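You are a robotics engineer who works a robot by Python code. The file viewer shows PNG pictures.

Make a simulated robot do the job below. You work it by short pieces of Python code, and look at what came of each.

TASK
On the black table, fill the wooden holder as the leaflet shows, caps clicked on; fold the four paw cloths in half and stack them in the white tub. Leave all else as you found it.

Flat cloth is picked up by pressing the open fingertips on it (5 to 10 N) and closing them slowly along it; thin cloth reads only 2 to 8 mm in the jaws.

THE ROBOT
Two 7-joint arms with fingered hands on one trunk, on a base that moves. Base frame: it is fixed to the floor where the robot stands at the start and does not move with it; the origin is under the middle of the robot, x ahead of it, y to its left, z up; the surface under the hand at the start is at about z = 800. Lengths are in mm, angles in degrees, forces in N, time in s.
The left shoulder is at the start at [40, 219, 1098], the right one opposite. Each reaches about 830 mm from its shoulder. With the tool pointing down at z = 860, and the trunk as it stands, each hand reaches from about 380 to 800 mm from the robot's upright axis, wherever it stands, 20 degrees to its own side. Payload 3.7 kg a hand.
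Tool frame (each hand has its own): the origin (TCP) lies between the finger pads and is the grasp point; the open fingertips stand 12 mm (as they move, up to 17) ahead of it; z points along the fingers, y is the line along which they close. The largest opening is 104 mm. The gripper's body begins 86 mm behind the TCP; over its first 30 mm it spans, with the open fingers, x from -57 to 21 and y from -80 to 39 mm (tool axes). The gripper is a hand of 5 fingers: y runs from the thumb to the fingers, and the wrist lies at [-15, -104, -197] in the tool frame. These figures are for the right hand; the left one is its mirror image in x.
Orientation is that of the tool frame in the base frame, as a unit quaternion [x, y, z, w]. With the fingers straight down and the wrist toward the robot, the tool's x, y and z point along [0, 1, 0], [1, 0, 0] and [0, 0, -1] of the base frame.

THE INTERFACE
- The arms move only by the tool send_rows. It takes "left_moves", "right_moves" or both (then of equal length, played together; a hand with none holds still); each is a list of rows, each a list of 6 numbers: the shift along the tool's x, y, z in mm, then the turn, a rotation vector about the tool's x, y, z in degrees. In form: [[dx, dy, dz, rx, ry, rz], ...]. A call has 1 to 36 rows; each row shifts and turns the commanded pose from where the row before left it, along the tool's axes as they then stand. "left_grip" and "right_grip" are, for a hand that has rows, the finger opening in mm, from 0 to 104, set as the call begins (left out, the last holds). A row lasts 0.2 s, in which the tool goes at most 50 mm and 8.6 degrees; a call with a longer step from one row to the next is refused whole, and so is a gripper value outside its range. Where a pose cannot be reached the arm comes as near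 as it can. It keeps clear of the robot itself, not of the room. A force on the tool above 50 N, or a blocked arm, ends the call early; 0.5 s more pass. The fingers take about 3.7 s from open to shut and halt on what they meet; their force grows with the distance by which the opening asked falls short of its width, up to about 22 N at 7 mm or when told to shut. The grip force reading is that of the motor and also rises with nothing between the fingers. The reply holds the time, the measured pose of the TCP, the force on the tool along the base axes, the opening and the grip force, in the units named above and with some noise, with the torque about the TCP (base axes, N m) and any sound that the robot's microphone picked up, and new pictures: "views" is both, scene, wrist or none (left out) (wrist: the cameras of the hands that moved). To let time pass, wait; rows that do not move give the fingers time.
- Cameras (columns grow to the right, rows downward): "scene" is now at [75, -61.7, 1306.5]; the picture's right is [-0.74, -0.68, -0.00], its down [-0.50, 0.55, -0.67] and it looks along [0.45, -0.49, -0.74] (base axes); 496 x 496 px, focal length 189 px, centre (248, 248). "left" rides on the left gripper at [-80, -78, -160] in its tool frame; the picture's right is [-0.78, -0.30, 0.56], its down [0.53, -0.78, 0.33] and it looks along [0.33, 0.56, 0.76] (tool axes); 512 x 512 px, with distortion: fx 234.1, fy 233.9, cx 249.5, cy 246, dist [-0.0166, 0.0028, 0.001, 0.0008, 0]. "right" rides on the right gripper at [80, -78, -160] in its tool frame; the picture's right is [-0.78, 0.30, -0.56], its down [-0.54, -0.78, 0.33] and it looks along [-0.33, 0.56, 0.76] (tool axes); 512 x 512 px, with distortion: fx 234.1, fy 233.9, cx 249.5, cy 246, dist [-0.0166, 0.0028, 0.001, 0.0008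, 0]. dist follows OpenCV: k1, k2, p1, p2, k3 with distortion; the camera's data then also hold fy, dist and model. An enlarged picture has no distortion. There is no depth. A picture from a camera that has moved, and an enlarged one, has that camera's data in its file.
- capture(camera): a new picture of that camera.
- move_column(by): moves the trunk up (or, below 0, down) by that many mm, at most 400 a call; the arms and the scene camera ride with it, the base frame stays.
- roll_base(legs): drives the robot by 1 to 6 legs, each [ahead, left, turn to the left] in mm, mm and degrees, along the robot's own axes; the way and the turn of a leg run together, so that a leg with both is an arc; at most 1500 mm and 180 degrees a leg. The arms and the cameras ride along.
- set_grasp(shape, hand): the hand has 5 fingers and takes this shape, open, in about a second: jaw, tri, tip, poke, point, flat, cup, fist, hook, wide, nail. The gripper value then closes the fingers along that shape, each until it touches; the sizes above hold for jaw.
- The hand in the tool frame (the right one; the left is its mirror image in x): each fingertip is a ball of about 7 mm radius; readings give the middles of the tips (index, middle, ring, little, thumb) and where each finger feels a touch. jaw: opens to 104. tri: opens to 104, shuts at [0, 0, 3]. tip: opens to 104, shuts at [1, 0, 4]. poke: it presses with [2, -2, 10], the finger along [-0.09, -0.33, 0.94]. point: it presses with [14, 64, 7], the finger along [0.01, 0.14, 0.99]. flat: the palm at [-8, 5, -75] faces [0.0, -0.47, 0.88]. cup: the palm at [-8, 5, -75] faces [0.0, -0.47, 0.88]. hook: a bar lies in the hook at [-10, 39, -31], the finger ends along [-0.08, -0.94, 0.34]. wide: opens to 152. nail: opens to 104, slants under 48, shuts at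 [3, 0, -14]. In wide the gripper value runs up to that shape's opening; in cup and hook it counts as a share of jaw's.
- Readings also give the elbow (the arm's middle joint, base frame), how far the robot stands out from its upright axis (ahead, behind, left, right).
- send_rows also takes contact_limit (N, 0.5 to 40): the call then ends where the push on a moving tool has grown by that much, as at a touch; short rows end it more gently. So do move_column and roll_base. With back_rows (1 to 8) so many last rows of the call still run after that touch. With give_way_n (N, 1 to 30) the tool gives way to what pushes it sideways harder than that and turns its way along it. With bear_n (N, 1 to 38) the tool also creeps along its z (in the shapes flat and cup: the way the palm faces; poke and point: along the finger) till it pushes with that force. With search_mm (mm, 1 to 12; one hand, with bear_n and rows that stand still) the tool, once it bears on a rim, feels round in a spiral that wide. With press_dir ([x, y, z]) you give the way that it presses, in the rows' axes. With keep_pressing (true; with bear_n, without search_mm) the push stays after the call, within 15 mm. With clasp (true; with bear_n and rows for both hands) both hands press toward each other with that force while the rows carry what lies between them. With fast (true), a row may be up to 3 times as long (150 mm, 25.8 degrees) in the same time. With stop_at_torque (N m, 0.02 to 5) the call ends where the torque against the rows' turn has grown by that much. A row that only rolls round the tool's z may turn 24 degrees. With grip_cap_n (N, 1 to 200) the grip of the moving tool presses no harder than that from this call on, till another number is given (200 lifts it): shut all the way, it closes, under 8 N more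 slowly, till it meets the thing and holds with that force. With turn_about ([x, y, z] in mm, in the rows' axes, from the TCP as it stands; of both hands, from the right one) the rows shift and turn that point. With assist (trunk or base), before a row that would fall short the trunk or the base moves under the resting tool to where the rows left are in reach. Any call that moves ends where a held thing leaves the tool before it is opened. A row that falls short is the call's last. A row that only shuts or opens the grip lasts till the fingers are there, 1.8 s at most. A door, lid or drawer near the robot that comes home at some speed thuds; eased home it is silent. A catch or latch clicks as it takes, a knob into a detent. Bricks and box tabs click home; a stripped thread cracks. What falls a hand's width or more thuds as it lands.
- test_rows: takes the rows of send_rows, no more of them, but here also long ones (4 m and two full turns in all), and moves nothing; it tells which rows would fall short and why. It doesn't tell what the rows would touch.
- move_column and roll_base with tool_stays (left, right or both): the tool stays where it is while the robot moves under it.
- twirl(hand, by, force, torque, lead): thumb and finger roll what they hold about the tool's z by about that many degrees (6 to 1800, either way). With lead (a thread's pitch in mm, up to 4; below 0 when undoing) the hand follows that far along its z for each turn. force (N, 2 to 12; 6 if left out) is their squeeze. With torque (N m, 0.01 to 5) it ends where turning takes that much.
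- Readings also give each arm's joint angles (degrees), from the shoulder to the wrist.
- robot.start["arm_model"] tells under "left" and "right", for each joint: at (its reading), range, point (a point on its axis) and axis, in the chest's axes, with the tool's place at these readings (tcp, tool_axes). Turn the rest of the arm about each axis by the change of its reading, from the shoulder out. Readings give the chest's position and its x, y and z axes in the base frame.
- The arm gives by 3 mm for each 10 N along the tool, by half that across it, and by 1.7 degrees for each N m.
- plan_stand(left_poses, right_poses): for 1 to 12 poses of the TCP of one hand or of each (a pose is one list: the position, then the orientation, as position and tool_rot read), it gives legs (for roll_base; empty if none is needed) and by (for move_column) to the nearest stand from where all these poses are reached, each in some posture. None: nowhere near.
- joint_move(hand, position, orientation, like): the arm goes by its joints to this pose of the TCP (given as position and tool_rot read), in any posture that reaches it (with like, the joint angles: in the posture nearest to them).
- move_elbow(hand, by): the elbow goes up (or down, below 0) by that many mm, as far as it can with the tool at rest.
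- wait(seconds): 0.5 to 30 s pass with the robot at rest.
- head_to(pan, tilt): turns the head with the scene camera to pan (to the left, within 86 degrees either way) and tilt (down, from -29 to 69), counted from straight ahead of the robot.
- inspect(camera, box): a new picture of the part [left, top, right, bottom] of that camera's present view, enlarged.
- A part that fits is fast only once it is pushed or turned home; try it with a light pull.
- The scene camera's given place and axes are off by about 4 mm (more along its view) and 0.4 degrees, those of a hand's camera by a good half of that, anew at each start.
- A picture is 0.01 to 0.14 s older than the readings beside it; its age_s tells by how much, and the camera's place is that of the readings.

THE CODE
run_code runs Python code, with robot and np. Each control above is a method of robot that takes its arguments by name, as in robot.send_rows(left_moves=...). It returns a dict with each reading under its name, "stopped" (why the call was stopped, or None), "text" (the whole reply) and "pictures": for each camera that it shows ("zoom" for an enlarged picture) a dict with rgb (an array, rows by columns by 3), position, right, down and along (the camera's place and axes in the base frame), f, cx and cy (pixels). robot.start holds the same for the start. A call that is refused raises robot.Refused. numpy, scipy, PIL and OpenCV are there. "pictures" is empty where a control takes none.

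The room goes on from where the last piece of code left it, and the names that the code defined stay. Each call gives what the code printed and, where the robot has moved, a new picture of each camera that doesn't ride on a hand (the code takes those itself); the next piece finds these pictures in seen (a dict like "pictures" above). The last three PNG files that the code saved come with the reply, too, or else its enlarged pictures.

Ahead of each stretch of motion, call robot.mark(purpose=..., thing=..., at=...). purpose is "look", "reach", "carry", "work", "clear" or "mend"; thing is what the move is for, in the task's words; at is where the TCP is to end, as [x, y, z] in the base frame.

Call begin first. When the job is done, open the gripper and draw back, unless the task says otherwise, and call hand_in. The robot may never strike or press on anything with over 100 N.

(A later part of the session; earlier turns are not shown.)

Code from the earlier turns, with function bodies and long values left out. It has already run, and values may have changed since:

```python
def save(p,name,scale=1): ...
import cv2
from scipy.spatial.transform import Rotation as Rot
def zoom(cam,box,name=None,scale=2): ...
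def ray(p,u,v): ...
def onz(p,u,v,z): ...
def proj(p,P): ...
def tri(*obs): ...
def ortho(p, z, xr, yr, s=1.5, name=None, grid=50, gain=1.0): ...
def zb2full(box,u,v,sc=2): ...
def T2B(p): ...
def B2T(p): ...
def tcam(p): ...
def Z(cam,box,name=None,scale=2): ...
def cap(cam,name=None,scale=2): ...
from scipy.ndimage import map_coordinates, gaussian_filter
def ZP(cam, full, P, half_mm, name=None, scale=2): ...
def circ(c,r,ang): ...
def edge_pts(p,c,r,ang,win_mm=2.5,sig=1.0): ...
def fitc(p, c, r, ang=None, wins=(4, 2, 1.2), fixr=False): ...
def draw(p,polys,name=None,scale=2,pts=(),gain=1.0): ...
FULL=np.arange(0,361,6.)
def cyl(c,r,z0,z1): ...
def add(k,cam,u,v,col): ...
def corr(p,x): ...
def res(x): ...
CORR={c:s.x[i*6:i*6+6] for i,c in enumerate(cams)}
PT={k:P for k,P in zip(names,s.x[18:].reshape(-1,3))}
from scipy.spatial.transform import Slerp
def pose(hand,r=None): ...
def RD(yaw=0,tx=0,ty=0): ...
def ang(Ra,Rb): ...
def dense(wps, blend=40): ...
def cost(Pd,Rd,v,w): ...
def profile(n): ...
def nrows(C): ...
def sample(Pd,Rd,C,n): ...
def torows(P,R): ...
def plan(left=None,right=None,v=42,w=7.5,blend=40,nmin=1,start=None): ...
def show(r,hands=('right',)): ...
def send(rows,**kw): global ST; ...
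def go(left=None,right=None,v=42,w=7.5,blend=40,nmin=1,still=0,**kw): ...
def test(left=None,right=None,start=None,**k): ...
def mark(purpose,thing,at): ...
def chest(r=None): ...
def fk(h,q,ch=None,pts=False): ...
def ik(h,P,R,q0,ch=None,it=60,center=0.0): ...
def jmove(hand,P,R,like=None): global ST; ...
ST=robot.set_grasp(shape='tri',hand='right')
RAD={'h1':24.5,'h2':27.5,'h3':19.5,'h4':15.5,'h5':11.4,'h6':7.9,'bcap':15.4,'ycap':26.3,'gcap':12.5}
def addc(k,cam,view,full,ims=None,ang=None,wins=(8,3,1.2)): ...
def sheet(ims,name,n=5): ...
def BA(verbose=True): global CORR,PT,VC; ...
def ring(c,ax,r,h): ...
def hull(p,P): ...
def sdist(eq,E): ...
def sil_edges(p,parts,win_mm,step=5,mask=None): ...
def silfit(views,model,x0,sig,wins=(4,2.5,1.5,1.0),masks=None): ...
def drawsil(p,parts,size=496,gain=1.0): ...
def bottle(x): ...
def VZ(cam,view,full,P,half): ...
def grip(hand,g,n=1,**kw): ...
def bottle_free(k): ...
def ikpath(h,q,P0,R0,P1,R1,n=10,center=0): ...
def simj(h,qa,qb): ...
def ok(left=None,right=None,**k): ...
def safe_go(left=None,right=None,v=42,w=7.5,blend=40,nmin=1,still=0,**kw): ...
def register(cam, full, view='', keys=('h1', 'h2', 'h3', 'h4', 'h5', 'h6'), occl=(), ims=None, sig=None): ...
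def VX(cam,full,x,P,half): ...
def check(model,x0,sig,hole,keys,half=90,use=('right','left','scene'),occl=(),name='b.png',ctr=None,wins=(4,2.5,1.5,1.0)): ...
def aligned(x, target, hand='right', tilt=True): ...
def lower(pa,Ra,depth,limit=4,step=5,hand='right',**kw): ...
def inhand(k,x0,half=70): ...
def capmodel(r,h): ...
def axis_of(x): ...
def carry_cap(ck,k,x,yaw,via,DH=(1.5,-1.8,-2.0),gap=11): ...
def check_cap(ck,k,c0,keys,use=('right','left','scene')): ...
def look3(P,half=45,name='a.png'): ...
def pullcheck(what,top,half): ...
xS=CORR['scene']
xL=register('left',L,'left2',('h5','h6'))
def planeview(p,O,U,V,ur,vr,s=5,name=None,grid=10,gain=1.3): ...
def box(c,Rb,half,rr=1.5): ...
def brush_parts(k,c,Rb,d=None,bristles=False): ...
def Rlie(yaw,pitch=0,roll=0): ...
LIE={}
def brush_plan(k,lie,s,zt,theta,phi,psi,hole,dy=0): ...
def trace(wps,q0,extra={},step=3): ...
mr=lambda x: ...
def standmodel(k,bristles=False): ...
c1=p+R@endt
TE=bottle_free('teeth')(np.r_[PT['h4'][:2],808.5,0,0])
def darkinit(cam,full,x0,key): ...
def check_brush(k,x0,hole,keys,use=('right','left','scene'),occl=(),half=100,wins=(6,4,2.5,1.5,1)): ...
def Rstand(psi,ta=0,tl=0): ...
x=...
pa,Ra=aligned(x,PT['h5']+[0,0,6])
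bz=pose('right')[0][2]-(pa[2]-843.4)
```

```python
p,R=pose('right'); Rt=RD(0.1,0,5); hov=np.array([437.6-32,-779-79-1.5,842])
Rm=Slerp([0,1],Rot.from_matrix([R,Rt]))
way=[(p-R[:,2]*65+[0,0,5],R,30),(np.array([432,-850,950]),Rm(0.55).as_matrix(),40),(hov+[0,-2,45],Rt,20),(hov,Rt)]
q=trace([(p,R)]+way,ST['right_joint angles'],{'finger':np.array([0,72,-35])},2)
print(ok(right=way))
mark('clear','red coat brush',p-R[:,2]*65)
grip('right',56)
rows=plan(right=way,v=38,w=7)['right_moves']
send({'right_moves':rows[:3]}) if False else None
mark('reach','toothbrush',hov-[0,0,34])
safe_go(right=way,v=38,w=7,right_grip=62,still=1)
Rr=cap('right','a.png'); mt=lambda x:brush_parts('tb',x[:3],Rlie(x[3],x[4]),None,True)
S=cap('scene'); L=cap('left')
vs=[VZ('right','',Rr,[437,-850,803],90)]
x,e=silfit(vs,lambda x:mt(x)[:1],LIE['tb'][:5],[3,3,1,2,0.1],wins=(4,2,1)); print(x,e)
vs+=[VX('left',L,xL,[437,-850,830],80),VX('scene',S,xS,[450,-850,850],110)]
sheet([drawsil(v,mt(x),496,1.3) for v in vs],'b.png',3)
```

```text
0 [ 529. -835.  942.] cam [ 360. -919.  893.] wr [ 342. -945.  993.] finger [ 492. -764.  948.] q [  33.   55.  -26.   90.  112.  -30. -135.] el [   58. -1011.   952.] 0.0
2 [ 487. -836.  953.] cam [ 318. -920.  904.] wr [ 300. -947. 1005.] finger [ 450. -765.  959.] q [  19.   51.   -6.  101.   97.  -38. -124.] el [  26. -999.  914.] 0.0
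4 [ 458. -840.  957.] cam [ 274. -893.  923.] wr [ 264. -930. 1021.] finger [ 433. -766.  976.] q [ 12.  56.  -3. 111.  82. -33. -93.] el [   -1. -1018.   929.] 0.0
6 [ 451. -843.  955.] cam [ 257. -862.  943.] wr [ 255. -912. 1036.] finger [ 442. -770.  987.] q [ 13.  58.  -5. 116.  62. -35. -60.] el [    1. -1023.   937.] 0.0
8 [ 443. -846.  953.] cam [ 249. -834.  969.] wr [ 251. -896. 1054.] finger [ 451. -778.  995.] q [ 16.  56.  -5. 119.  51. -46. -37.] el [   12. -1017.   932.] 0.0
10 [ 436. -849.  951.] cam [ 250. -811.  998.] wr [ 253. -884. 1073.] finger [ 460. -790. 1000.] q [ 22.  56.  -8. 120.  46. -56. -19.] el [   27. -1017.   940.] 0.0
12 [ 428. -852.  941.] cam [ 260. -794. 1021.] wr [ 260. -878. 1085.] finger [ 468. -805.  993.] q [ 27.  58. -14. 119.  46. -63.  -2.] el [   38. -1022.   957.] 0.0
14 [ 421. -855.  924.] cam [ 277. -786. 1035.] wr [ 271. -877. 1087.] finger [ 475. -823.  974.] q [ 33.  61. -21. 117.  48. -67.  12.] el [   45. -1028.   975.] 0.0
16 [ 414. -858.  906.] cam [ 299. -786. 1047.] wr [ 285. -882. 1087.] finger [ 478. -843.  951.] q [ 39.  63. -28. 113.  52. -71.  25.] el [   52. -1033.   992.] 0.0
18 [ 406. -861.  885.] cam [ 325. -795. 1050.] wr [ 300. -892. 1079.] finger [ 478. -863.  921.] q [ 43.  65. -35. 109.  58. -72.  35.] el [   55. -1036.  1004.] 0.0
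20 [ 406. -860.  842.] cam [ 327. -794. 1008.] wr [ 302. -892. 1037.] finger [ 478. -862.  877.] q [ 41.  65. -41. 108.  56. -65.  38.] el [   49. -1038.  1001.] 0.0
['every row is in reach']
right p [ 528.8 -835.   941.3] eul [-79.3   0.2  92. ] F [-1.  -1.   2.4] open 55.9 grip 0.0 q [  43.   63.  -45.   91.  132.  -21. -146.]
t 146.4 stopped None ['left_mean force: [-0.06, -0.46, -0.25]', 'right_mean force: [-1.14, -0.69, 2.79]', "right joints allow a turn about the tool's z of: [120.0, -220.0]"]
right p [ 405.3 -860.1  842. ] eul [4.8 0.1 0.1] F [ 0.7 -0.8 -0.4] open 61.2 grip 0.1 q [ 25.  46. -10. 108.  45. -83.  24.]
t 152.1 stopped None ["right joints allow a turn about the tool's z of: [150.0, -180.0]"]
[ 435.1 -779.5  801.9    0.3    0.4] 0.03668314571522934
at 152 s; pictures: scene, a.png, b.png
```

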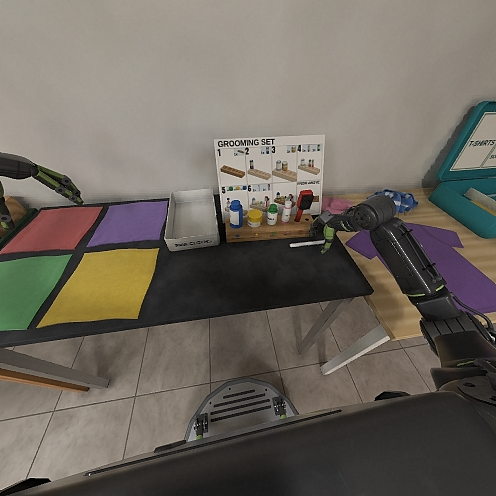

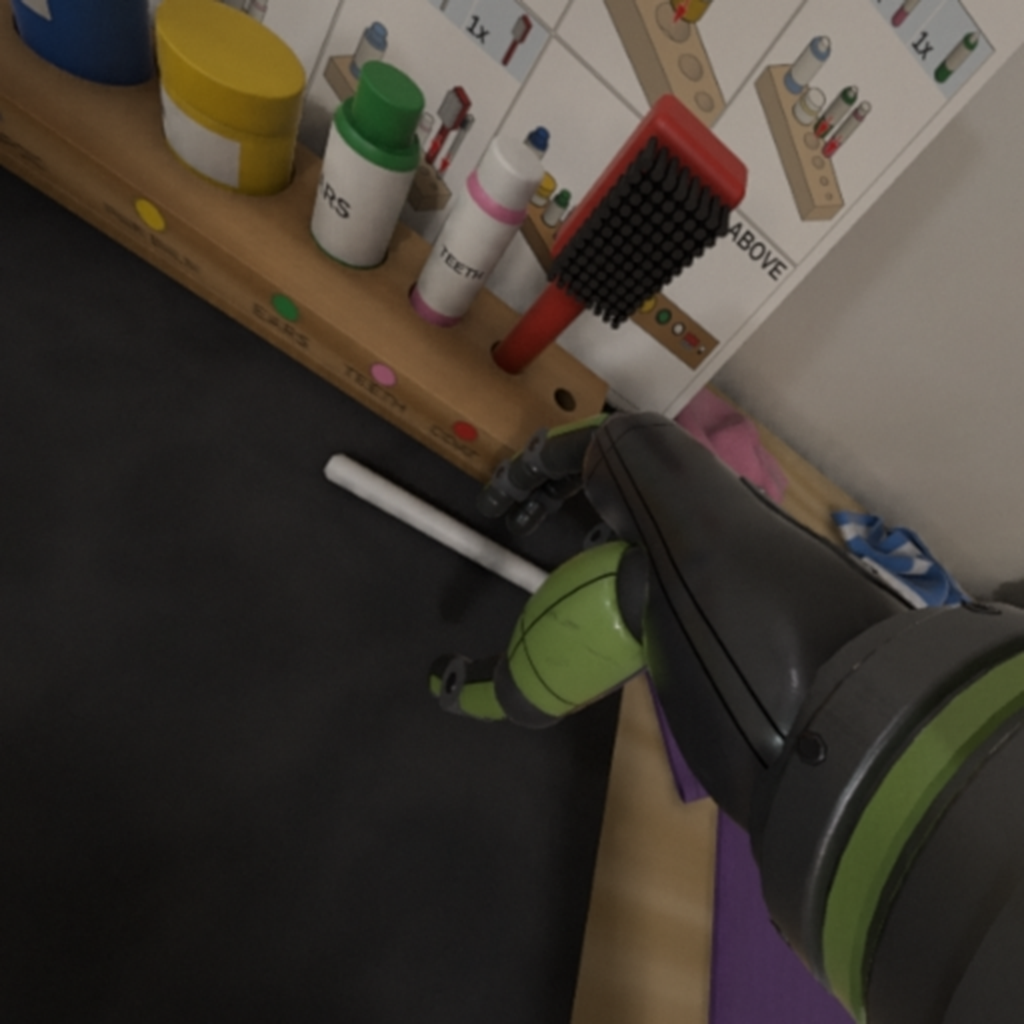

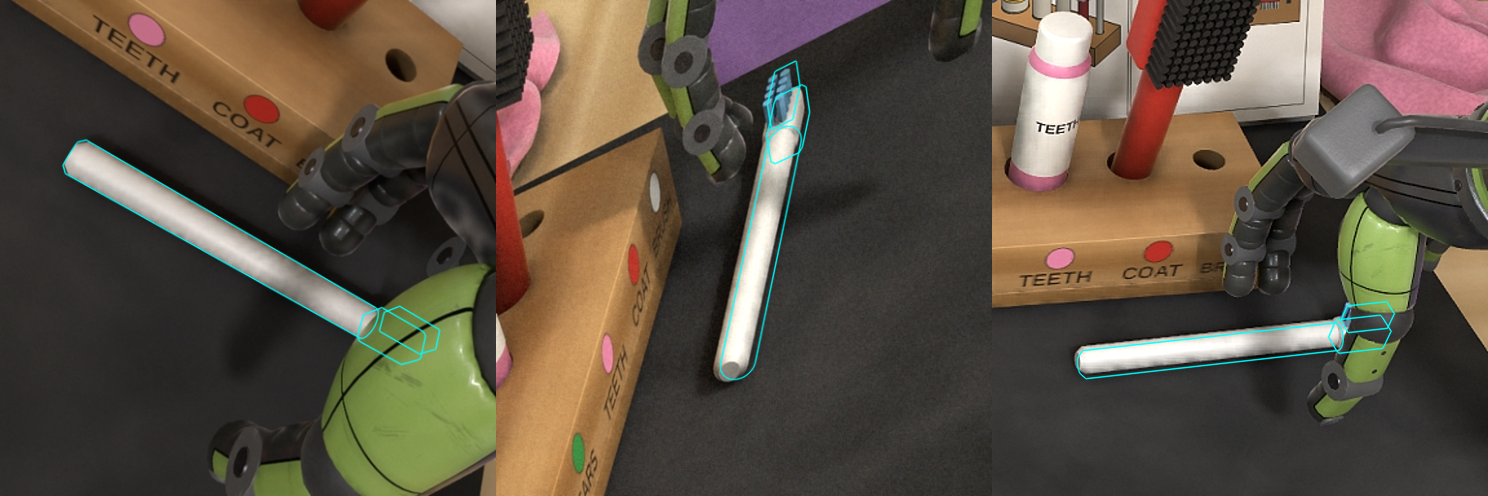

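```python
p,R=pose('right'); vH=VX('left',L,xL,p+[10,0,25],75)
planeview(vH,p+R[:,0]*-3+[1.5,0.5,0.7],R[:,1],R[:,2],(-70,90),(-90,40),6,'a.png',gain=1.6)
print(ST['right_fingertips'],ST['right_opening'])
SR=standmodel('red',True)
vv=[VX('right',Rr,CORR['right'],[530,-829,900],100),VX('left',L,xL,[530,-829,900],90),VX('scene',S,xS,[530,-829,900],100)]
xr,e=silfit(vv[1:],SR,[531,-828.6,808.5,-2,0,5],[1,1,1,3,3,5]); print(xr,e)
sheet([drawsil(v,SR(xr),496,1.1) for v in vv],'b.png',3)
```

```text
[[9.2, 38.2, 3.6], [-9.6, 38.4, 3.7], [-25.0, -7.8, -54.8], [-37.3, -7.5, -60.8], [1.0, -38.6, 3.4]] 61.2
[ 529.4 -829.5  807.9   -2.    -1.     5.2] 0.48914075754277897
at 152 s; pictures: a.png, b.png
```

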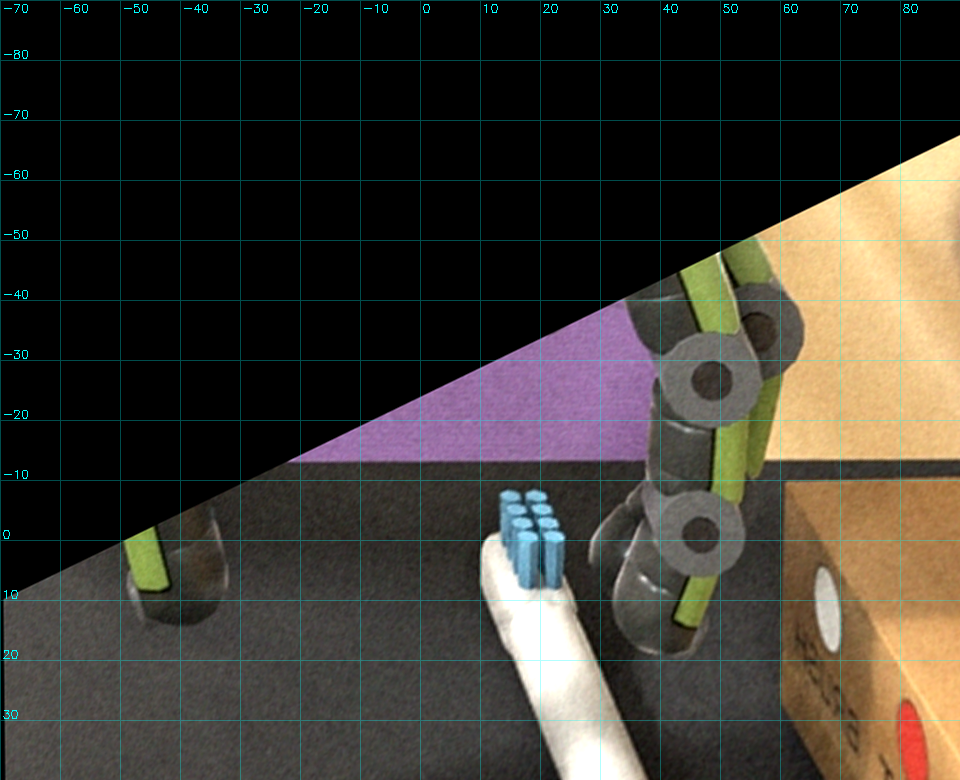

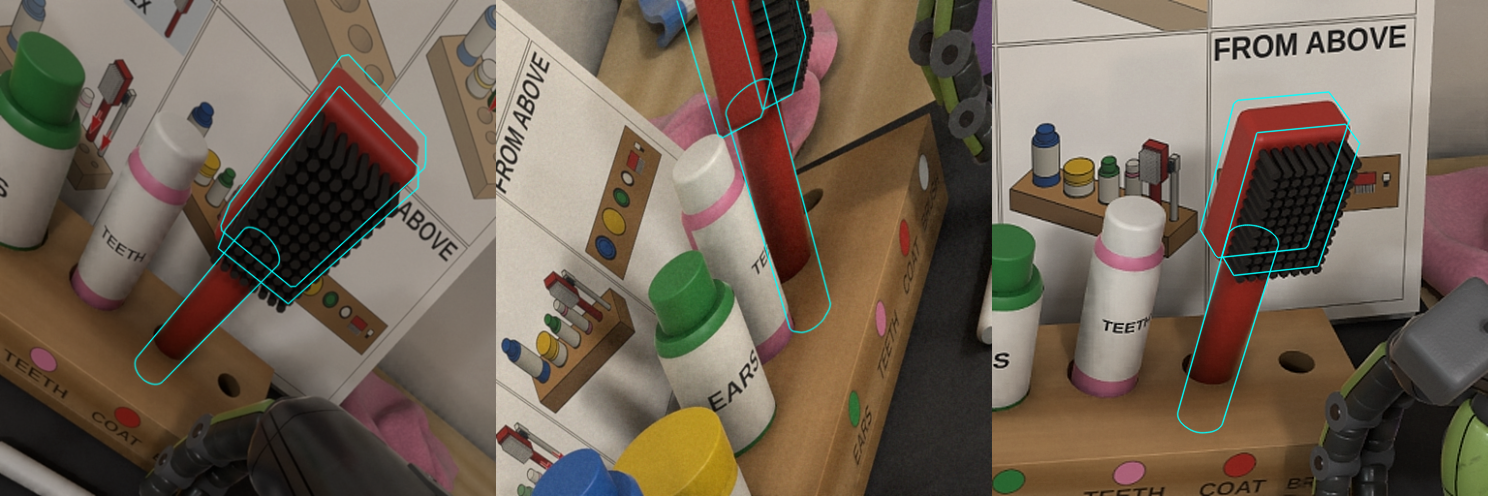

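```python
gt=np.array([402.3,-779.5-79,808.3])
mark('reach','toothbrush',gt)
safe_go(right=[(gt,Rt)],v=14,nmin=9,right_grip=88,contact_limit=2.5)
print(ST['right_fingertips'])
look3([440,-860,815],70,'a.png')
```

```text
right p [ 402.6 -858.3  809.4] eul [ 4.8 -0.2  0.3] F [ 0.8 -0.   1.2] open 88.2 grip 0.1 q [ 21.  46. -11. 107.  42. -78.  23.]
t 154.3 stopped None ['right_touch: [-, [-12.4, 53.0, 11.8], -, -, -]', "right joints allow a turn about the tool's z of: [60.0, -180.0]"]
[[9.6, 50.0, 4.4], [-9.6, 51.6, 4.2], [-25.0, -7.8, -54.8], [-37.3, -7.5, -60.8], [-0.2, -52.3, 3.3]]
at 154 s; pictures: scene, a.png
```

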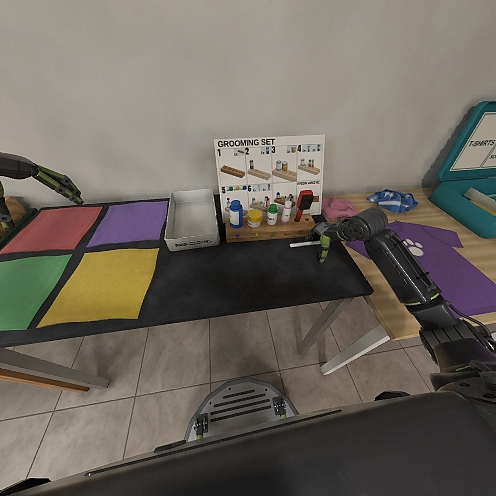

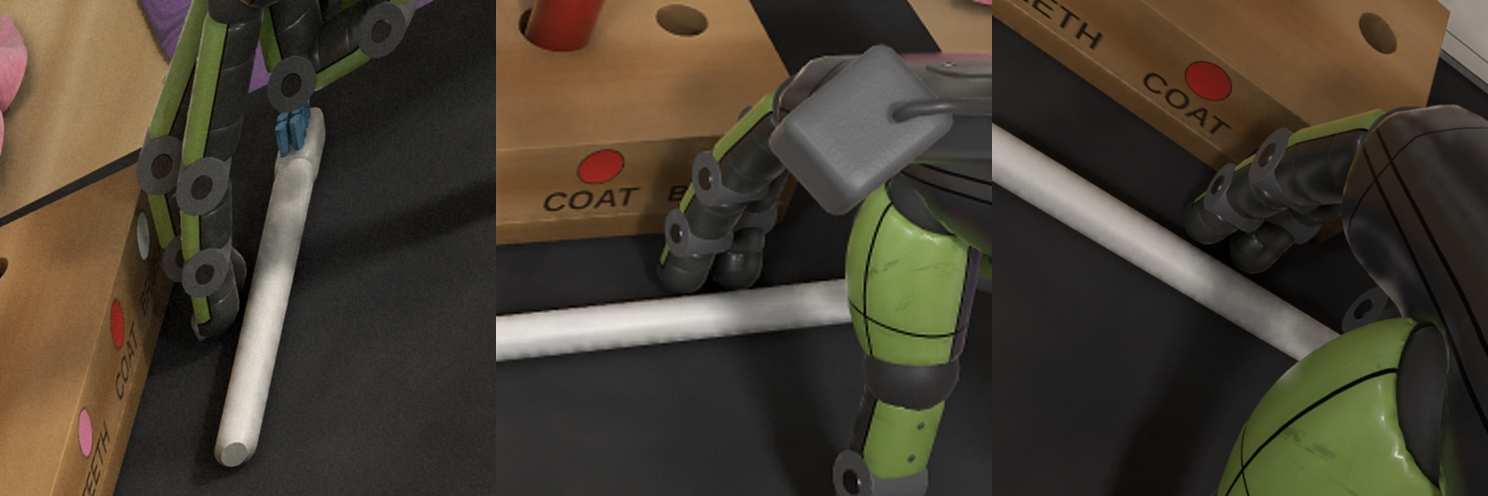

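```python
send({'right_moves':[[0,0,-0.8,0,0,0]]+[[0.]*6]*15},right_grip=0,grip_cap_n=14); print(ST['right_fingertips'])
look3([405,-860,810],90,'a.png')
```

```text
right p [ 402.4 -858.1  810.5] eul [ 5.2 -0.2  0.3] F [-0.9  0.3  2.8] open 3.4 grip 14.2 q [ 21.  46. -10. 107.  43. -78.  23.]
t 160.9 stopped None ['left_mean force: [0.19, -0.33, -0.04]', 'right_mean force: [-0.47, 0.77, 2.89]', 'right_touch: [[7.8, 0.5, 6.6], [-10.0, 4.1, 5.4], -, -, [0.1, -10.4, 4.8]]', "right joints allow a turn about the tool's z of: [60.0, -180.0]"]
[[9.2, 5.3, 4.4], [-8.5, 8.0, 3.6], [-25.2, -5.2, -65.5], [-37.4, -5.1, -70.7], [-0.4, -13.7, 3.0]]
at 161 s; pictures: scene, a.png
```

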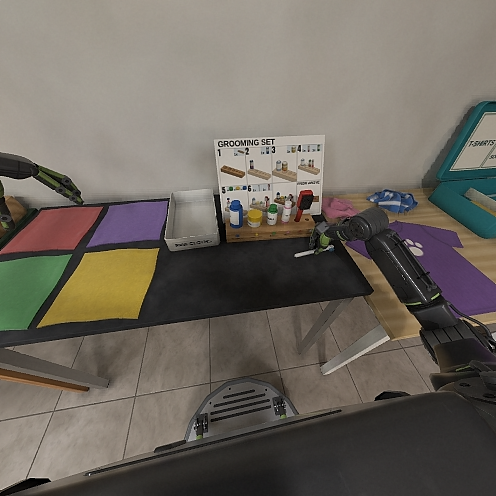

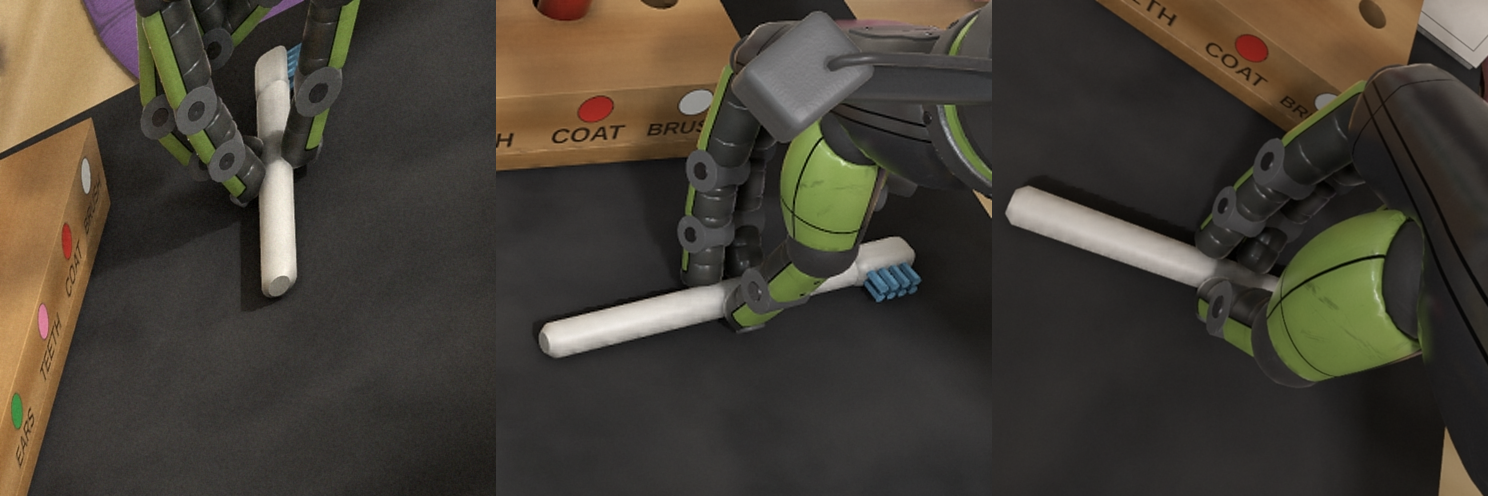

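```python
p,R=pose('right')
mark('carry','toothbrush into its hole in the wooden holder',[529,-872,888])
go(right=[(p+[0,0,22],R)],v=12,still=3); print(ST['right_fingertips'])
p,R=pose('right'); Rr=cap('right'); S=cap('scene'); L=cap('left')
c=p+[-3,0,-6]
vs=[VZ('right','',Rr,c,90),VX('left',L,xL,c,80),VX('scene',S,xS,c,100)]
mt2=lambda x:brush_parts('tb',x[:3],Rlie(x[3],x[4],x[5]),None,True)
x0=np.r_[c+[-15,78,0],10,0,90]
print(Rlie(10,0,90)[:,1])
xa,e=silfit(vs[1:],lambda x:mt2(np.r_[x,90])[:1],x0[:5],[5,5,5,5,5],wins=(7,4,2,1)); print(xa,e)
xb,e=silfit(vs[:1],lambda x:mt2(np.r_[x,90])[:1],xa,[3,3,2,2,2],wins=(5,3,2,1)); print(xb,e)
xc,e=silfit(vs[1:],lambda x:mt2(np.r_[xa,x]),[90],[20],wins=(4,2,1)); print(xc,e)
sheet([drawsil(vs[0],mt2(np.r_[xb,xc]),496,1.2)]+[drawsil(v,mt2(np.r_[xa,xc]),496,1.2) for v in vs[1:]],'b.png',3)
```

```text
right p [ 402.3 -858.4  832. ] eul [ 5.3 -0.2  0.3] F [ 0.7 -0.3 -0.6] open 0.0 grip 1.7 q [ 23.  46. -10. 108.  44. -81.  24.]
t 161.8 stopped stopped in row 4 (right hand): the held thing left the tool; the commanded pose is now the measured one ['left_mean force: [0.3, -0.22, -0.18]', 'right_mean force: [0.24, -0.43, -0.37]', "right joints allow a turn about the tool's z of: [60.0, -180.0]", 'stopped in row 4 (right hand): the held thing left the tool; the commanded pose is now the measured one']
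[[8.9, 3.1, 3.5], [-8.5, 3.8, 3.7], [-24.6, -7.2, -57.3], [-36.4, -7.7, -64.0], [-0.2, -6.7, 2.8]]
[-1.  -0.2  0. ]
[ 385.4 -777.1  829.7    8.    -2. ] 0.344175746890844
[ 380.8 -779.2  829.2    8.3    1.2] 0.47138968961003375
[95.9] 0.35155181973784244
at 162 s; pictures: scene, b.png
```

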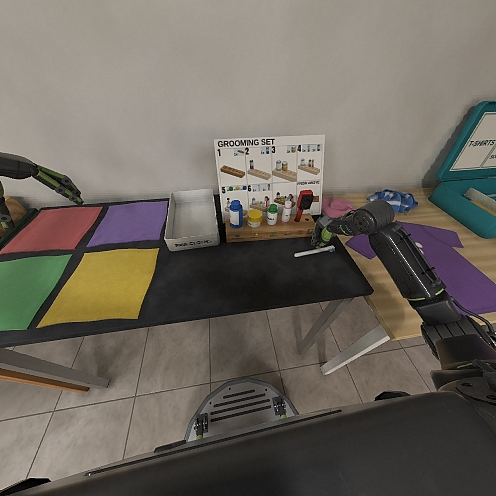

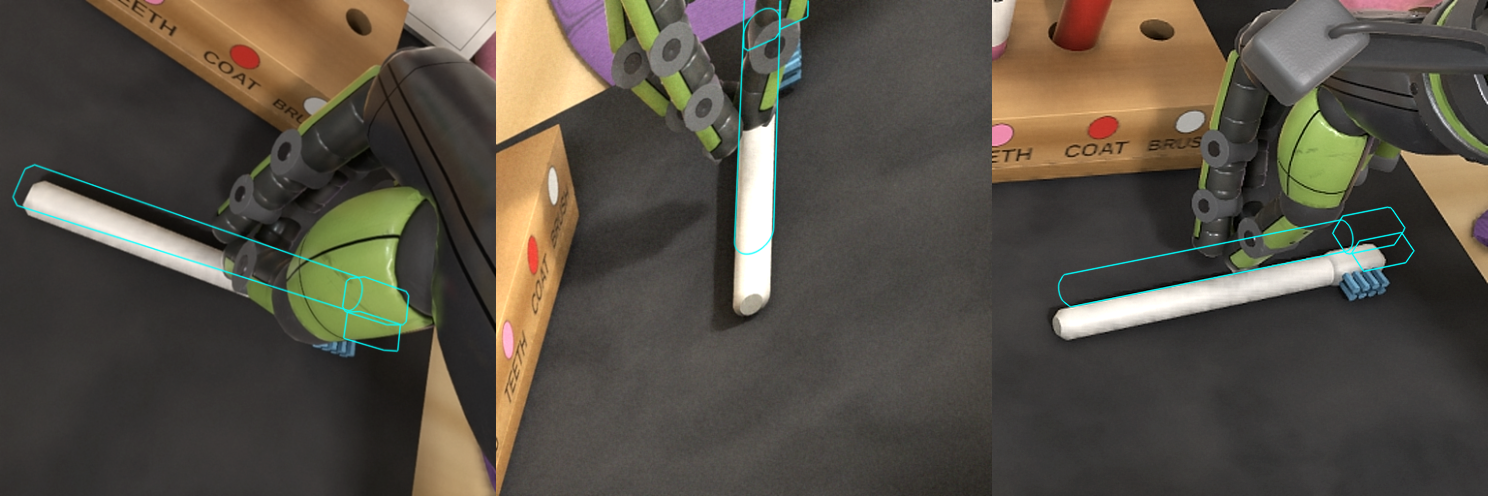

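```python
x0=np.r_[385,-778,802.7,9,0]
xa,e=silfit(vs[1:],lambda x:mt2(np.r_[x,90])[:1],x0[:5],[5,5,1,5,0.5],wins=(6,4,2,1)); print(xa,e)
xb,e=silfit(vs[:1],lambda x:mt2(np.r_[x,90])[:1],xa,[3,3,1,2,0.5],wins=(5,3,2,1)); print(xb,e)
sheet([drawsil(vs[0],mt2(np.r_[xb,90]),496,1.2)]+[drawsil(v,mt2(np.r_[xa,90]),496,1.2) for v in vs[1:]],'b.png',3)
Rb=Rlie(xb[3],0,90); g=xb[:3]+Rb[:,2]*86; print('grip point',g)
Rp=RD(xb[3])
for psi in(0,-10,-20):
    Q=Rstand(psi)@Rb.T; Rf=Q@Rp; Rm=Slerp([0,1],Rot.from_matrix([Rp,Rf])); t6=PT['h6']+[0,0,18+86]
    w2=[(g+[0,0,70],Rp,40),(g+[30,-15,150],Rm(0.55).as_matrix(),50),(t6+[-25,-25,12],Rf,25),(t6,Rf)]
    print(psi); trace([(g,Rp)]+w2+[(t6-[0,0,48],Rf)],ST['right_joint angles'],{'end':np.array([86,0,0])},4)
    print(ok(right=[(g,Rp,0)]+w2+[(t6-[0,0,48],Rf)],v=50,w=8.5))
```

```text
[ 389.9 -781.7  802.3    6.1   -0. ] 0.08777185373749875
[ 387.3 -781.8  803.1    6.2   -0. ] 0.05787874980631666
grip point [ 396.6 -867.3  803.1]
0
0 [ 397. -867.  803.] cam [ 310. -796.  963.] wr [ 295. -893. 1000.] end [ 387. -782.  803.] q [ 22.  52. -16. 107.  46. -73.  20.] el [   33. -1000.   920.] 0.0
4 [ 405. -871.  894.] cam [ 319. -764. 1033.] wr [ 301. -850. 1091.] end [ 397. -788.  875.] q [ 50.  61. -41. 112.  47. -84.  29.] el [   81. -1024.  1004.] 0.0
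8 [ 423. -880.  942.] cam [ 341. -716. 1008.] wr [ 319. -761. 1100.] end [ 419. -817.  884.] q [  75.   52.  -70.  110.   30. -102.   28.] el [ 145. -992. 1051.] 0.0
12 [ 470. -889.  953.] cam [ 395. -711.  927.] wr [ 371. -704. 1029.] end [ 469. -863.  871.] q [  75.   39.  -81.   95.    4. -108.   15.] el [ 191. -936. 1035.] 0.0
16 [ 529. -869.  908.] cam [ 458. -706.  828.] wr [ 434. -667.  923.] end [ 529. -869.  822.] q [ 57.  20. -63.  66. -34. -95.   1.] el [ 198. -842.  940.] 0.0
17 [ 529. -869.  893.] cam [ 458. -706.  813.] wr [ 434. -667.  908.] end [ 529. -869.  807.] q [ 53.  17. -57.  64. -40. -92.   0.] el [ 190. -831.  923.] 0.0
['every row is in reach']
-10
0 [ 397. -867.  803.] cam [ 310. -796.  963.] wr [ 295. -893. 1000.] end [ 387. -782.  803.] q [ 22.  52. -16. 107.  46. -73.  20.] el [   33. -1000.   920.] 0.0
4 [ 404. -871.  892.] cam [ 322. -766. 1035.] wr [ 304. -853. 1091.] end [ 397. -787.  875.] q [ 50.  60. -41. 111.  48. -85.  30.] el [   81. -1023.  1004.] 0.0
8 [ 421. -879.  937.] cam [ 353. -714. 1015.] wr [ 331. -763. 1105.] end [ 419. -813.  882.] q [  77.   52.  -72.  107.   35. -103.   32.] el [ 150. -989. 1058.] 0.0
12 [ 461. -887.  953.] cam [ 408. -700.  945.] wr [ 387. -699. 1048.] end [ 461. -854.  874.] q [  82.   37.  -88.   91.   17. -112.   23.] el [ 203. -927. 1065.] 0.0
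16 [ 526. -872.  934.] cam [ 484. -699.  854.] wr [ 467. -657.  949.] end [ 526. -872.  848.] q [  68.   16.  -76.   55.  -20. -104.    6.] el [ 227. -822.  989.] 0.0
18 [ 529. -869.  893.] cam [ 488. -696.  813.] wr [ 470. -654.  908.] end [ 529. -869.  807.] q [ 61.  11. -64.  47. -33. -98.   6.] el [ 216. -794.  952.] 0.0
['every row is in reach']
-20
0 [ 397. -867.  803.] cam [ 310. -796.  963.] wr [ 295. -893. 1000.] end [ 387. -782.  803.] q [ 22.  52. -16. 107.  46. -73.  20.] el [   33. -1000.   920.] 0.0
4 [ 404. -871.  892.] cam [ 327. -764. 1036.] wr [ 308. -851. 1093.] end [ 399. -787.  875.] q [ 52.  60. -42. 110.  48. -86.  31.] el [   86. -1021.  1005.] 0.0
8 [ 421. -879.  937.] cam [ 368. -709. 1017.] wr [ 346. -757. 1108.] end [ 422. -813.  883.] q [  80.   49.  -75.  104.   37. -106.   34.] el [ 160. -980. 1067.] 0.0
12 [ 460. -887.  953.] cam [ 433. -694.  947.] wr [ 415. -692. 1051.] end [ 463. -854.  874.] q [  87.   33.  -94.   83.   24. -114.   28.] el [ 217. -906. 1082.] 0.0
16 [ 526. -872.  935.] cam [ 515. -695.  855.] wr [ 505. -651.  950.] end [ 526. -872.  849.] q [  74.    6.  -83.   32.  -10. -103.   12.] el [ 242. -765. 1012.] 0.0
18 [ 529. -869.  893.] cam [ 518. -691.  813.] wr [ 509. -647.  908.] end [ 529. -869.  807.] q [ 70.  -4. -72.  11. -22. -92.  16.] el [ 233. -696. 1001.] 1.0
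['every row is in reach']
at 162 s; pictures: scene, b.png
```

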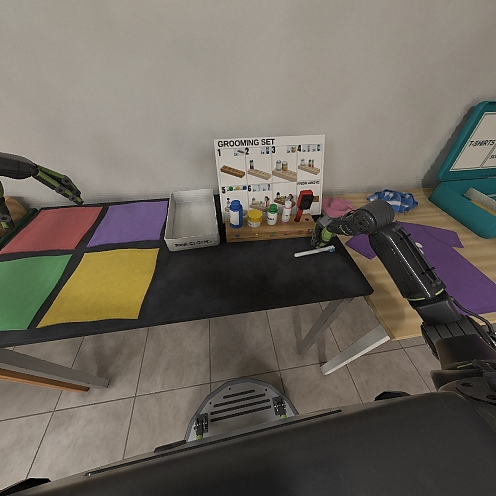

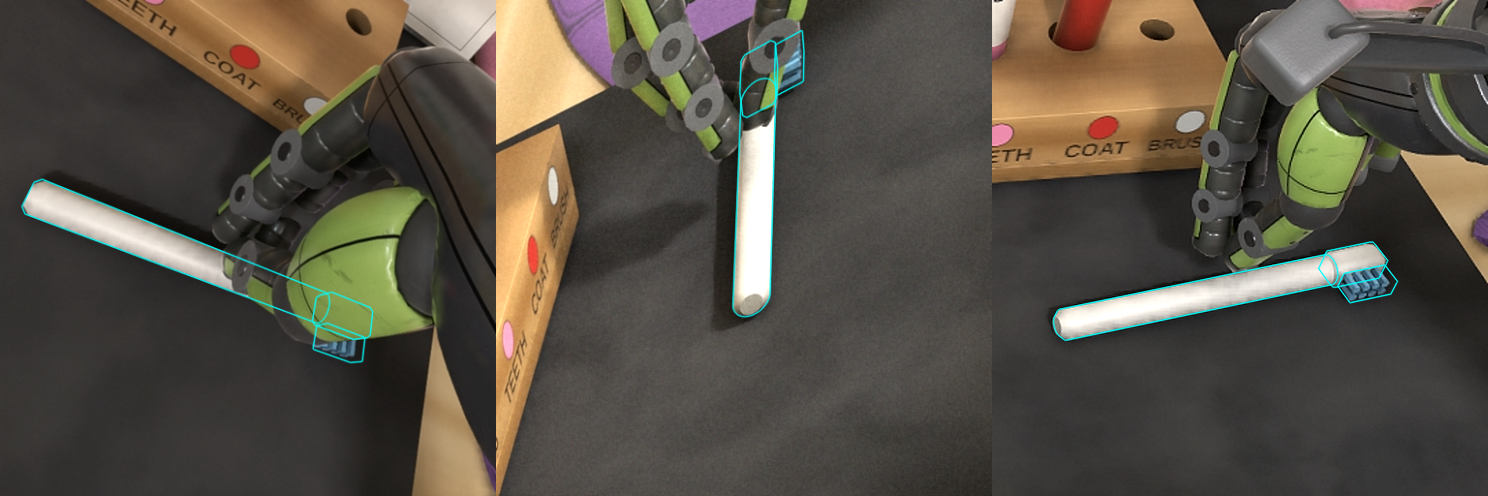

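```python
mark('mend','toothbrush, taken anew with the nail pinch',[412,-866,806])
ST=robot.set_grasp(shape='nail',hand='right'); show(ST); print(ST['right_fingertips'])
yv=Rp[:,1]; g0=g+[1,0.3,0]+yv*13.5
safe_go(right=[(np.r_[g0[:2],826],Rp)],v=14,nmin=11,right_grip=46); print(ST['right_fingertips'])
p,R=pose('right'); vH=VX('left',cap('left'),xL,p+[0,0,5],70)
planeview(vH,p+R[:,0]*5+[1.5,0.5,0.7],R[:,1],R[:,2],(-70,70),(-70,40),6,'a.png',gain=1.6)
look3(p-[0,0,15],70,'b.png')
```

```text
right p [ 402.4 -858.   831.7] eul [ 5.3 -0.1  0.3] F [ 0.6 -0.4 -0.7] open 96.1 grip 0.1 q [ 23.  46. -10. 108.  44. -81.  24.]
t 162.7 stopped None []
[[2.8, 55.9, 3.2], [-9.3, -4.4, -46.1], [-24.8, -7.0, -56.2], [-36.3, -8.1, -61.4], [0.0, -56.9, 2.4]]
right p [ 410.5 -865.9  825.5] eul [0.1 0.1 6. ] F [ 0.4 -0.2 -0.5] open 44.1 grip 0.1 q [ 26.  47. -13. 106.  44. -80.  16.]
t 165.4 stopped None ["right joints allow a turn about the tool's z of: [150.0, -180.0]"]
[[1.2, 30.1, -13.7], [-9.1, -3.8, -46.9], [-25.3, -6.5, -55.0], [-36.7, -7.6, -61.2], [0.7, -31.0, -14.3]]
at 165 s; pictures: scene, a.png, b.png
```

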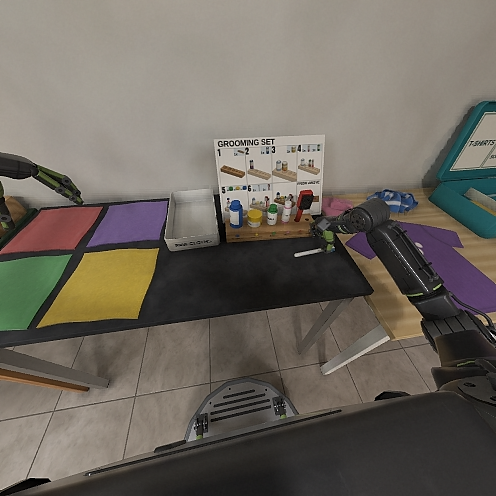

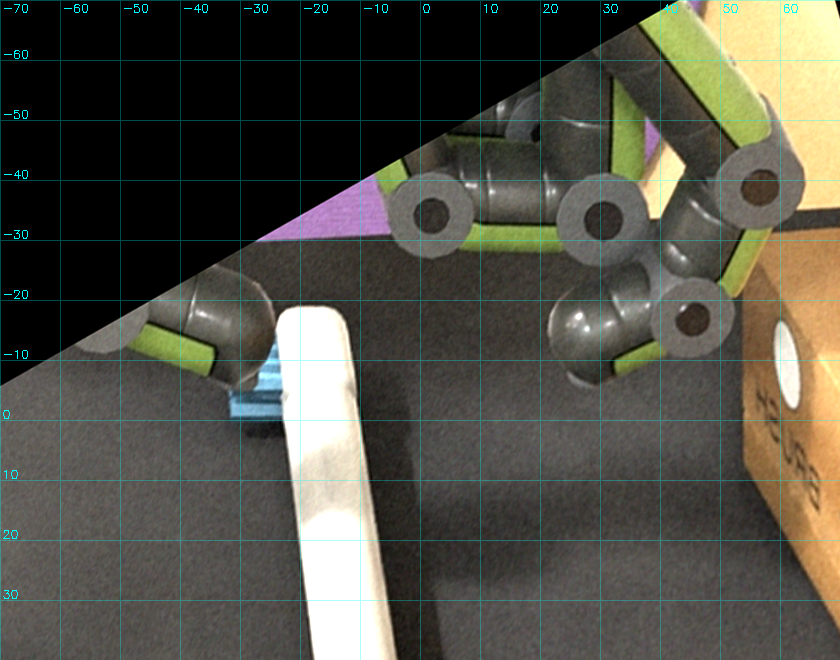

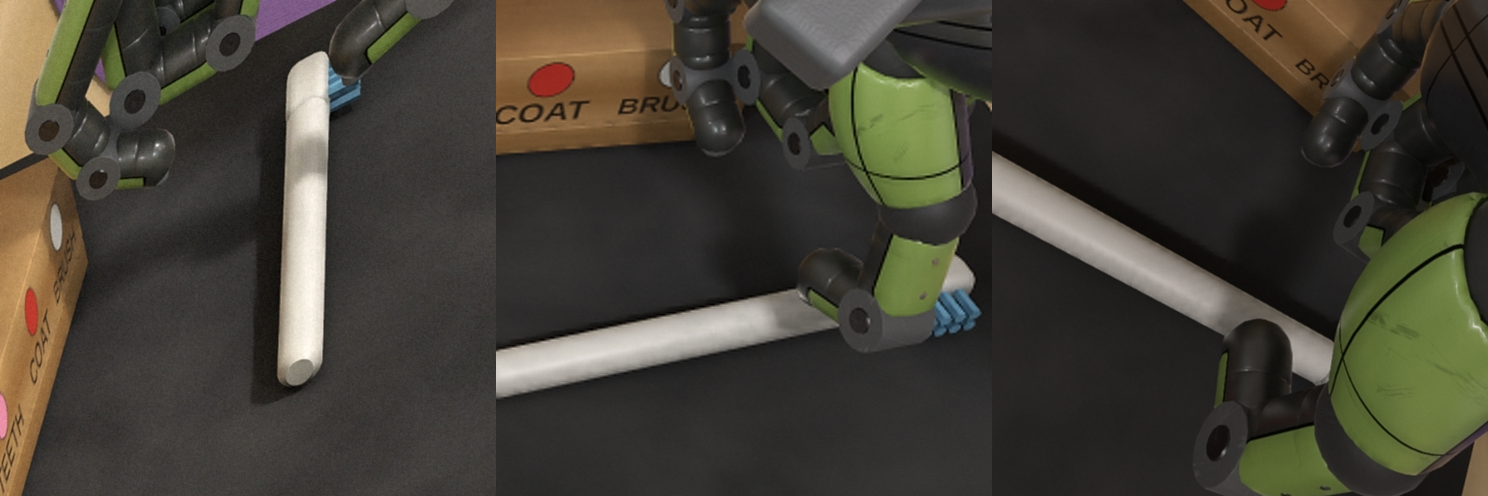

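```python
g=xb[:3]+Rb[:,2]*82; g0=g+[1,0.3,0]+yv*8.5-Rp[:,0]*1.5
safe_go(right=[(np.r_[g0[:2],813],Rp,6),(np.r_[g0[:2],787.5],Rp)],v=8,right_grip=35,contact_limit=2); print(ST['right_fingertips'])
look3(np.r_[g[:2],808],70,'a.png')
```

```text
right p [ 406.6 -863.   789.4] eul [ 0.  -0.3  6. ] F [ 0.2 -0.8  0.5] open 35.0 grip 0.0 q [ 21.  46. -14. 105.  42. -74.  16.]
t 167.9 stopped stopped in row 7 (right hand): the force on the tool changed by as much as was asked; the commanded pose now lies on the row's line, as far along as the tool got ['right_touch: [[5.1, 20.6, -5.4], -, -, -, -]', "right joints allow a turn about the tool's z of: [70.0, -180.0]", "stopped in row 7 (right hand): the force on the tool changed by as much as was asked; the commanded pose now lies on the row's line, as far along as the tool got"]
[[2.3, 24.7, -13.6], [-9.1, -3.8, -46.9], [-25.0, -6.2, -56.6], [-36.7, -7.7, -62.0], [0.7, -24.5, -14.4]]
at 168 s; pictures: scene, a.png
```

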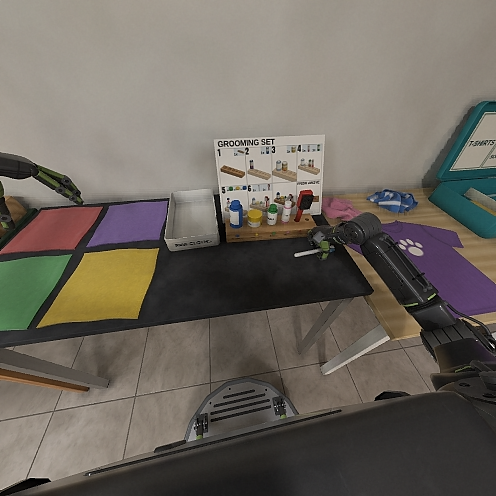

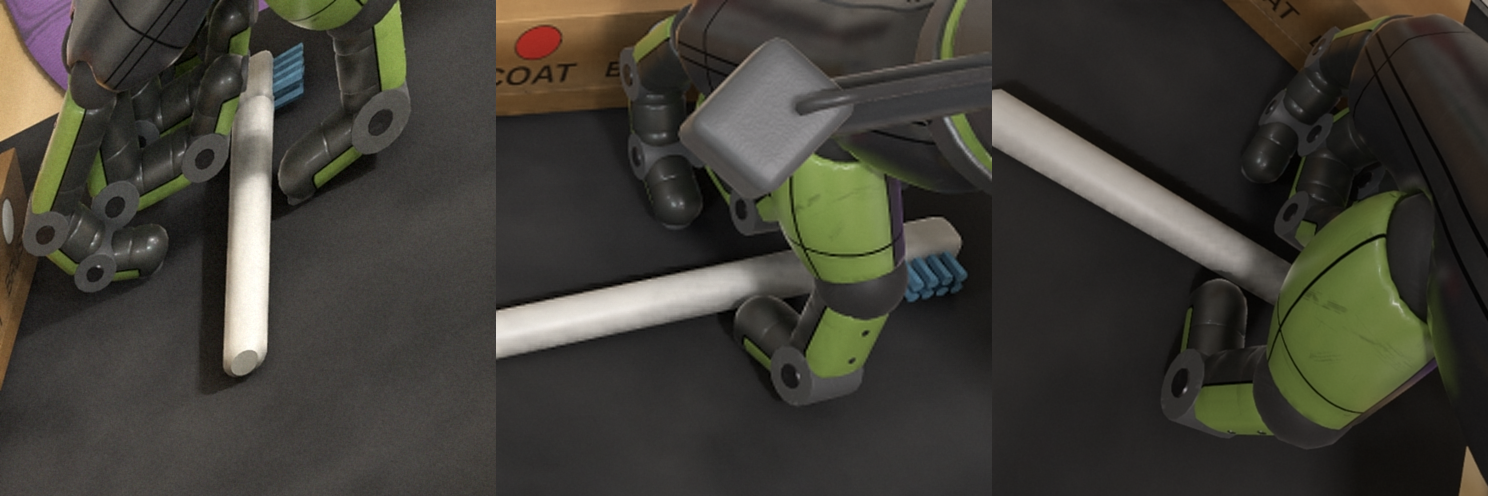

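```python
send({'right_moves':[[0,2,0,0,0,0]]*3},bear_n=3)
send({'right_moves':[[0.]*6]*10},right_grip=0,grip_cap_n=5,bear_n=3); print(ST['right_fingertips'])
look3(np.r_[g[0]+15,g[1],808],90,'a.png')
```

```text
right p [ 412.  -863.2  788.3] eul [-0.1 -0.3  6. ] F [-1.2 -0.3  2.3] open 35.3 grip 0.2 q [ 22.  46. -14. 104.  41. -74.  16.]
t 169.0 stopped None ['right_touch: [[6.2, 21.3, -7.2], -, -, -, [1.4, -22.0, -10.6]]', "right joints allow a turn about the tool's z of: [200.0, -170.0]"]
right p [ 412.4 -862.   788.4] eul [ 0.  -0.3  6. ] F [1.3 0.5 2.5] open 9.1 grip 4.7 q [ 22.  46. -14. 104.  41. -74.  16.]
t 173.4 stopped None ['left_mean force: [-0.05, -0.11, -0.2]', 'right_mean force: [1.09, 0.05, 3.15]', 'right_touch: [[4.6, 4.3, -12.4], -, -, -, [2.4, -12.2, -15.1]]', "right joints allow a turn about the tool's z of: [200.0, -170.0]"]
[[4.1, 4.8, -14.2], [-8.9, -3.5, -56.6], [-25.3, -5.6, -64.3], [-37.0, -6.3, -70.7], [1.5, -18.2, -15.3]]
at 173 s; pictures: scene, a.png
```

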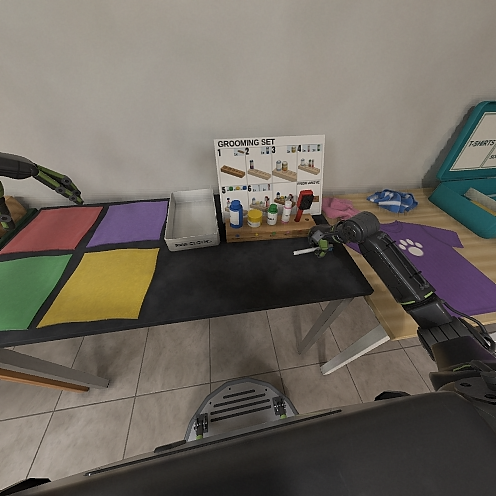

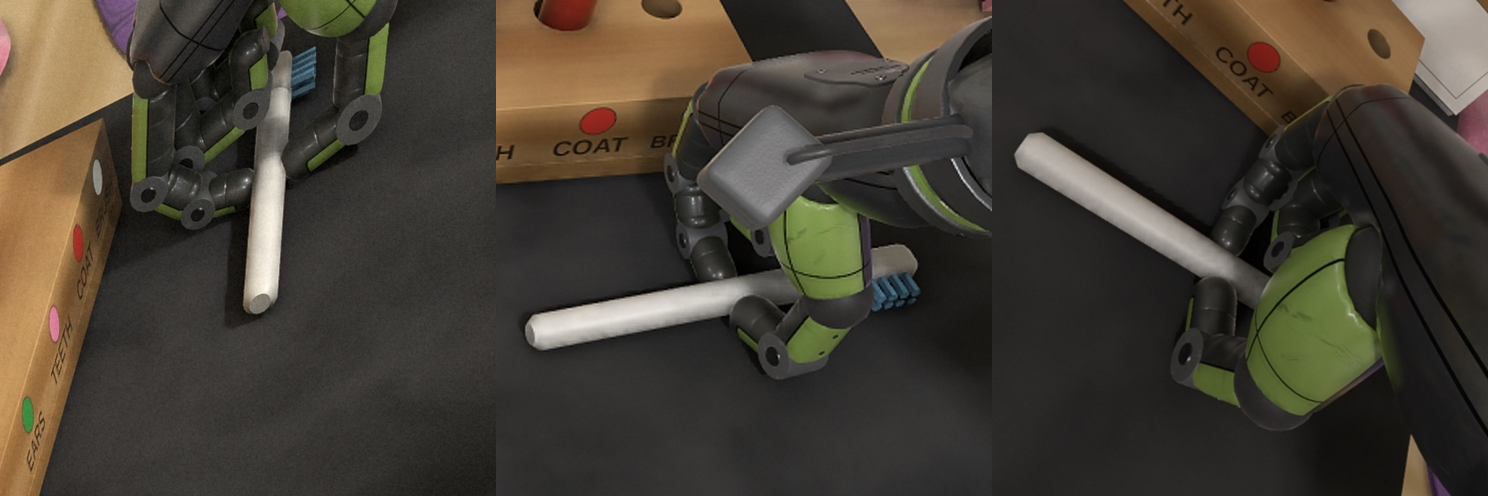

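```python
p,R=pose('right')
mark('mend','toothbrush: roll it over so the bristles end facing front',p-yv*30)
send({'right_moves':[[0,-4,-2,0,0,0],[0,-9,0,0,0,0],[0,-9,0,0,0,0],[0,-8,0,0,0,0]]})
grip('right',35)
p,R=pose('right'); vs=[VX('right',cap('right'),CORR['right'],p+[-6,0,14],90)]
xb,e=silfit(vs,lambda x:mt2(np.r_[x,90])[:1],np.r_[p+R@[82+3,-6.5,-14],6,0],[4,4,1,3,0.5],wins=(5,3,2,1)); print(xb,e,'in tool',R.T@(xb[:3]+Rlie(xb[3])[:,2]*82-p))
sheet([drawsil(vs[0],mt2(np.r_[xb,90]),496,1.2)],'b.png',1)
```

```text
right p [ 382.2 -866.   789.2] eul [ 0.  -0.3  6. ] F [0.5 0.2 0.3] open 8.7 grip 5.1 q [ 15.  49. -11. 110.  42. -74.  18.]
t 174.7 stopped None ['right_touch: [[3.9, 1.8, -13.4], -, -, -, [2.1, -12.4, -13.8]]', "right joints allow a turn about the tool's z of: [70.0, -190.0]"]
right p [ 382.2 -866.2  789.1] eul [ 0.  -0.2  6. ] F [ 0.9 -0.1  0. ] open 35.0 grip 0.1 q [ 15.  49. -11. 110.  43. -74.  18.]
t 176.4 stopped None ['left_mean force: [-0.05, -0.1, -0.18]', 'right_mean force: [0.64, -0.16, 0.16]', "right joints allow a turn about the tool's z of: [70.0, -190.0]"]
[ 366.3 -784.3  801.1    5.5   -0. ] 0.034907861417459385 in tool [  1.1  -7.9 -12. ]
at 176 s; pictures: scene, b.png
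```

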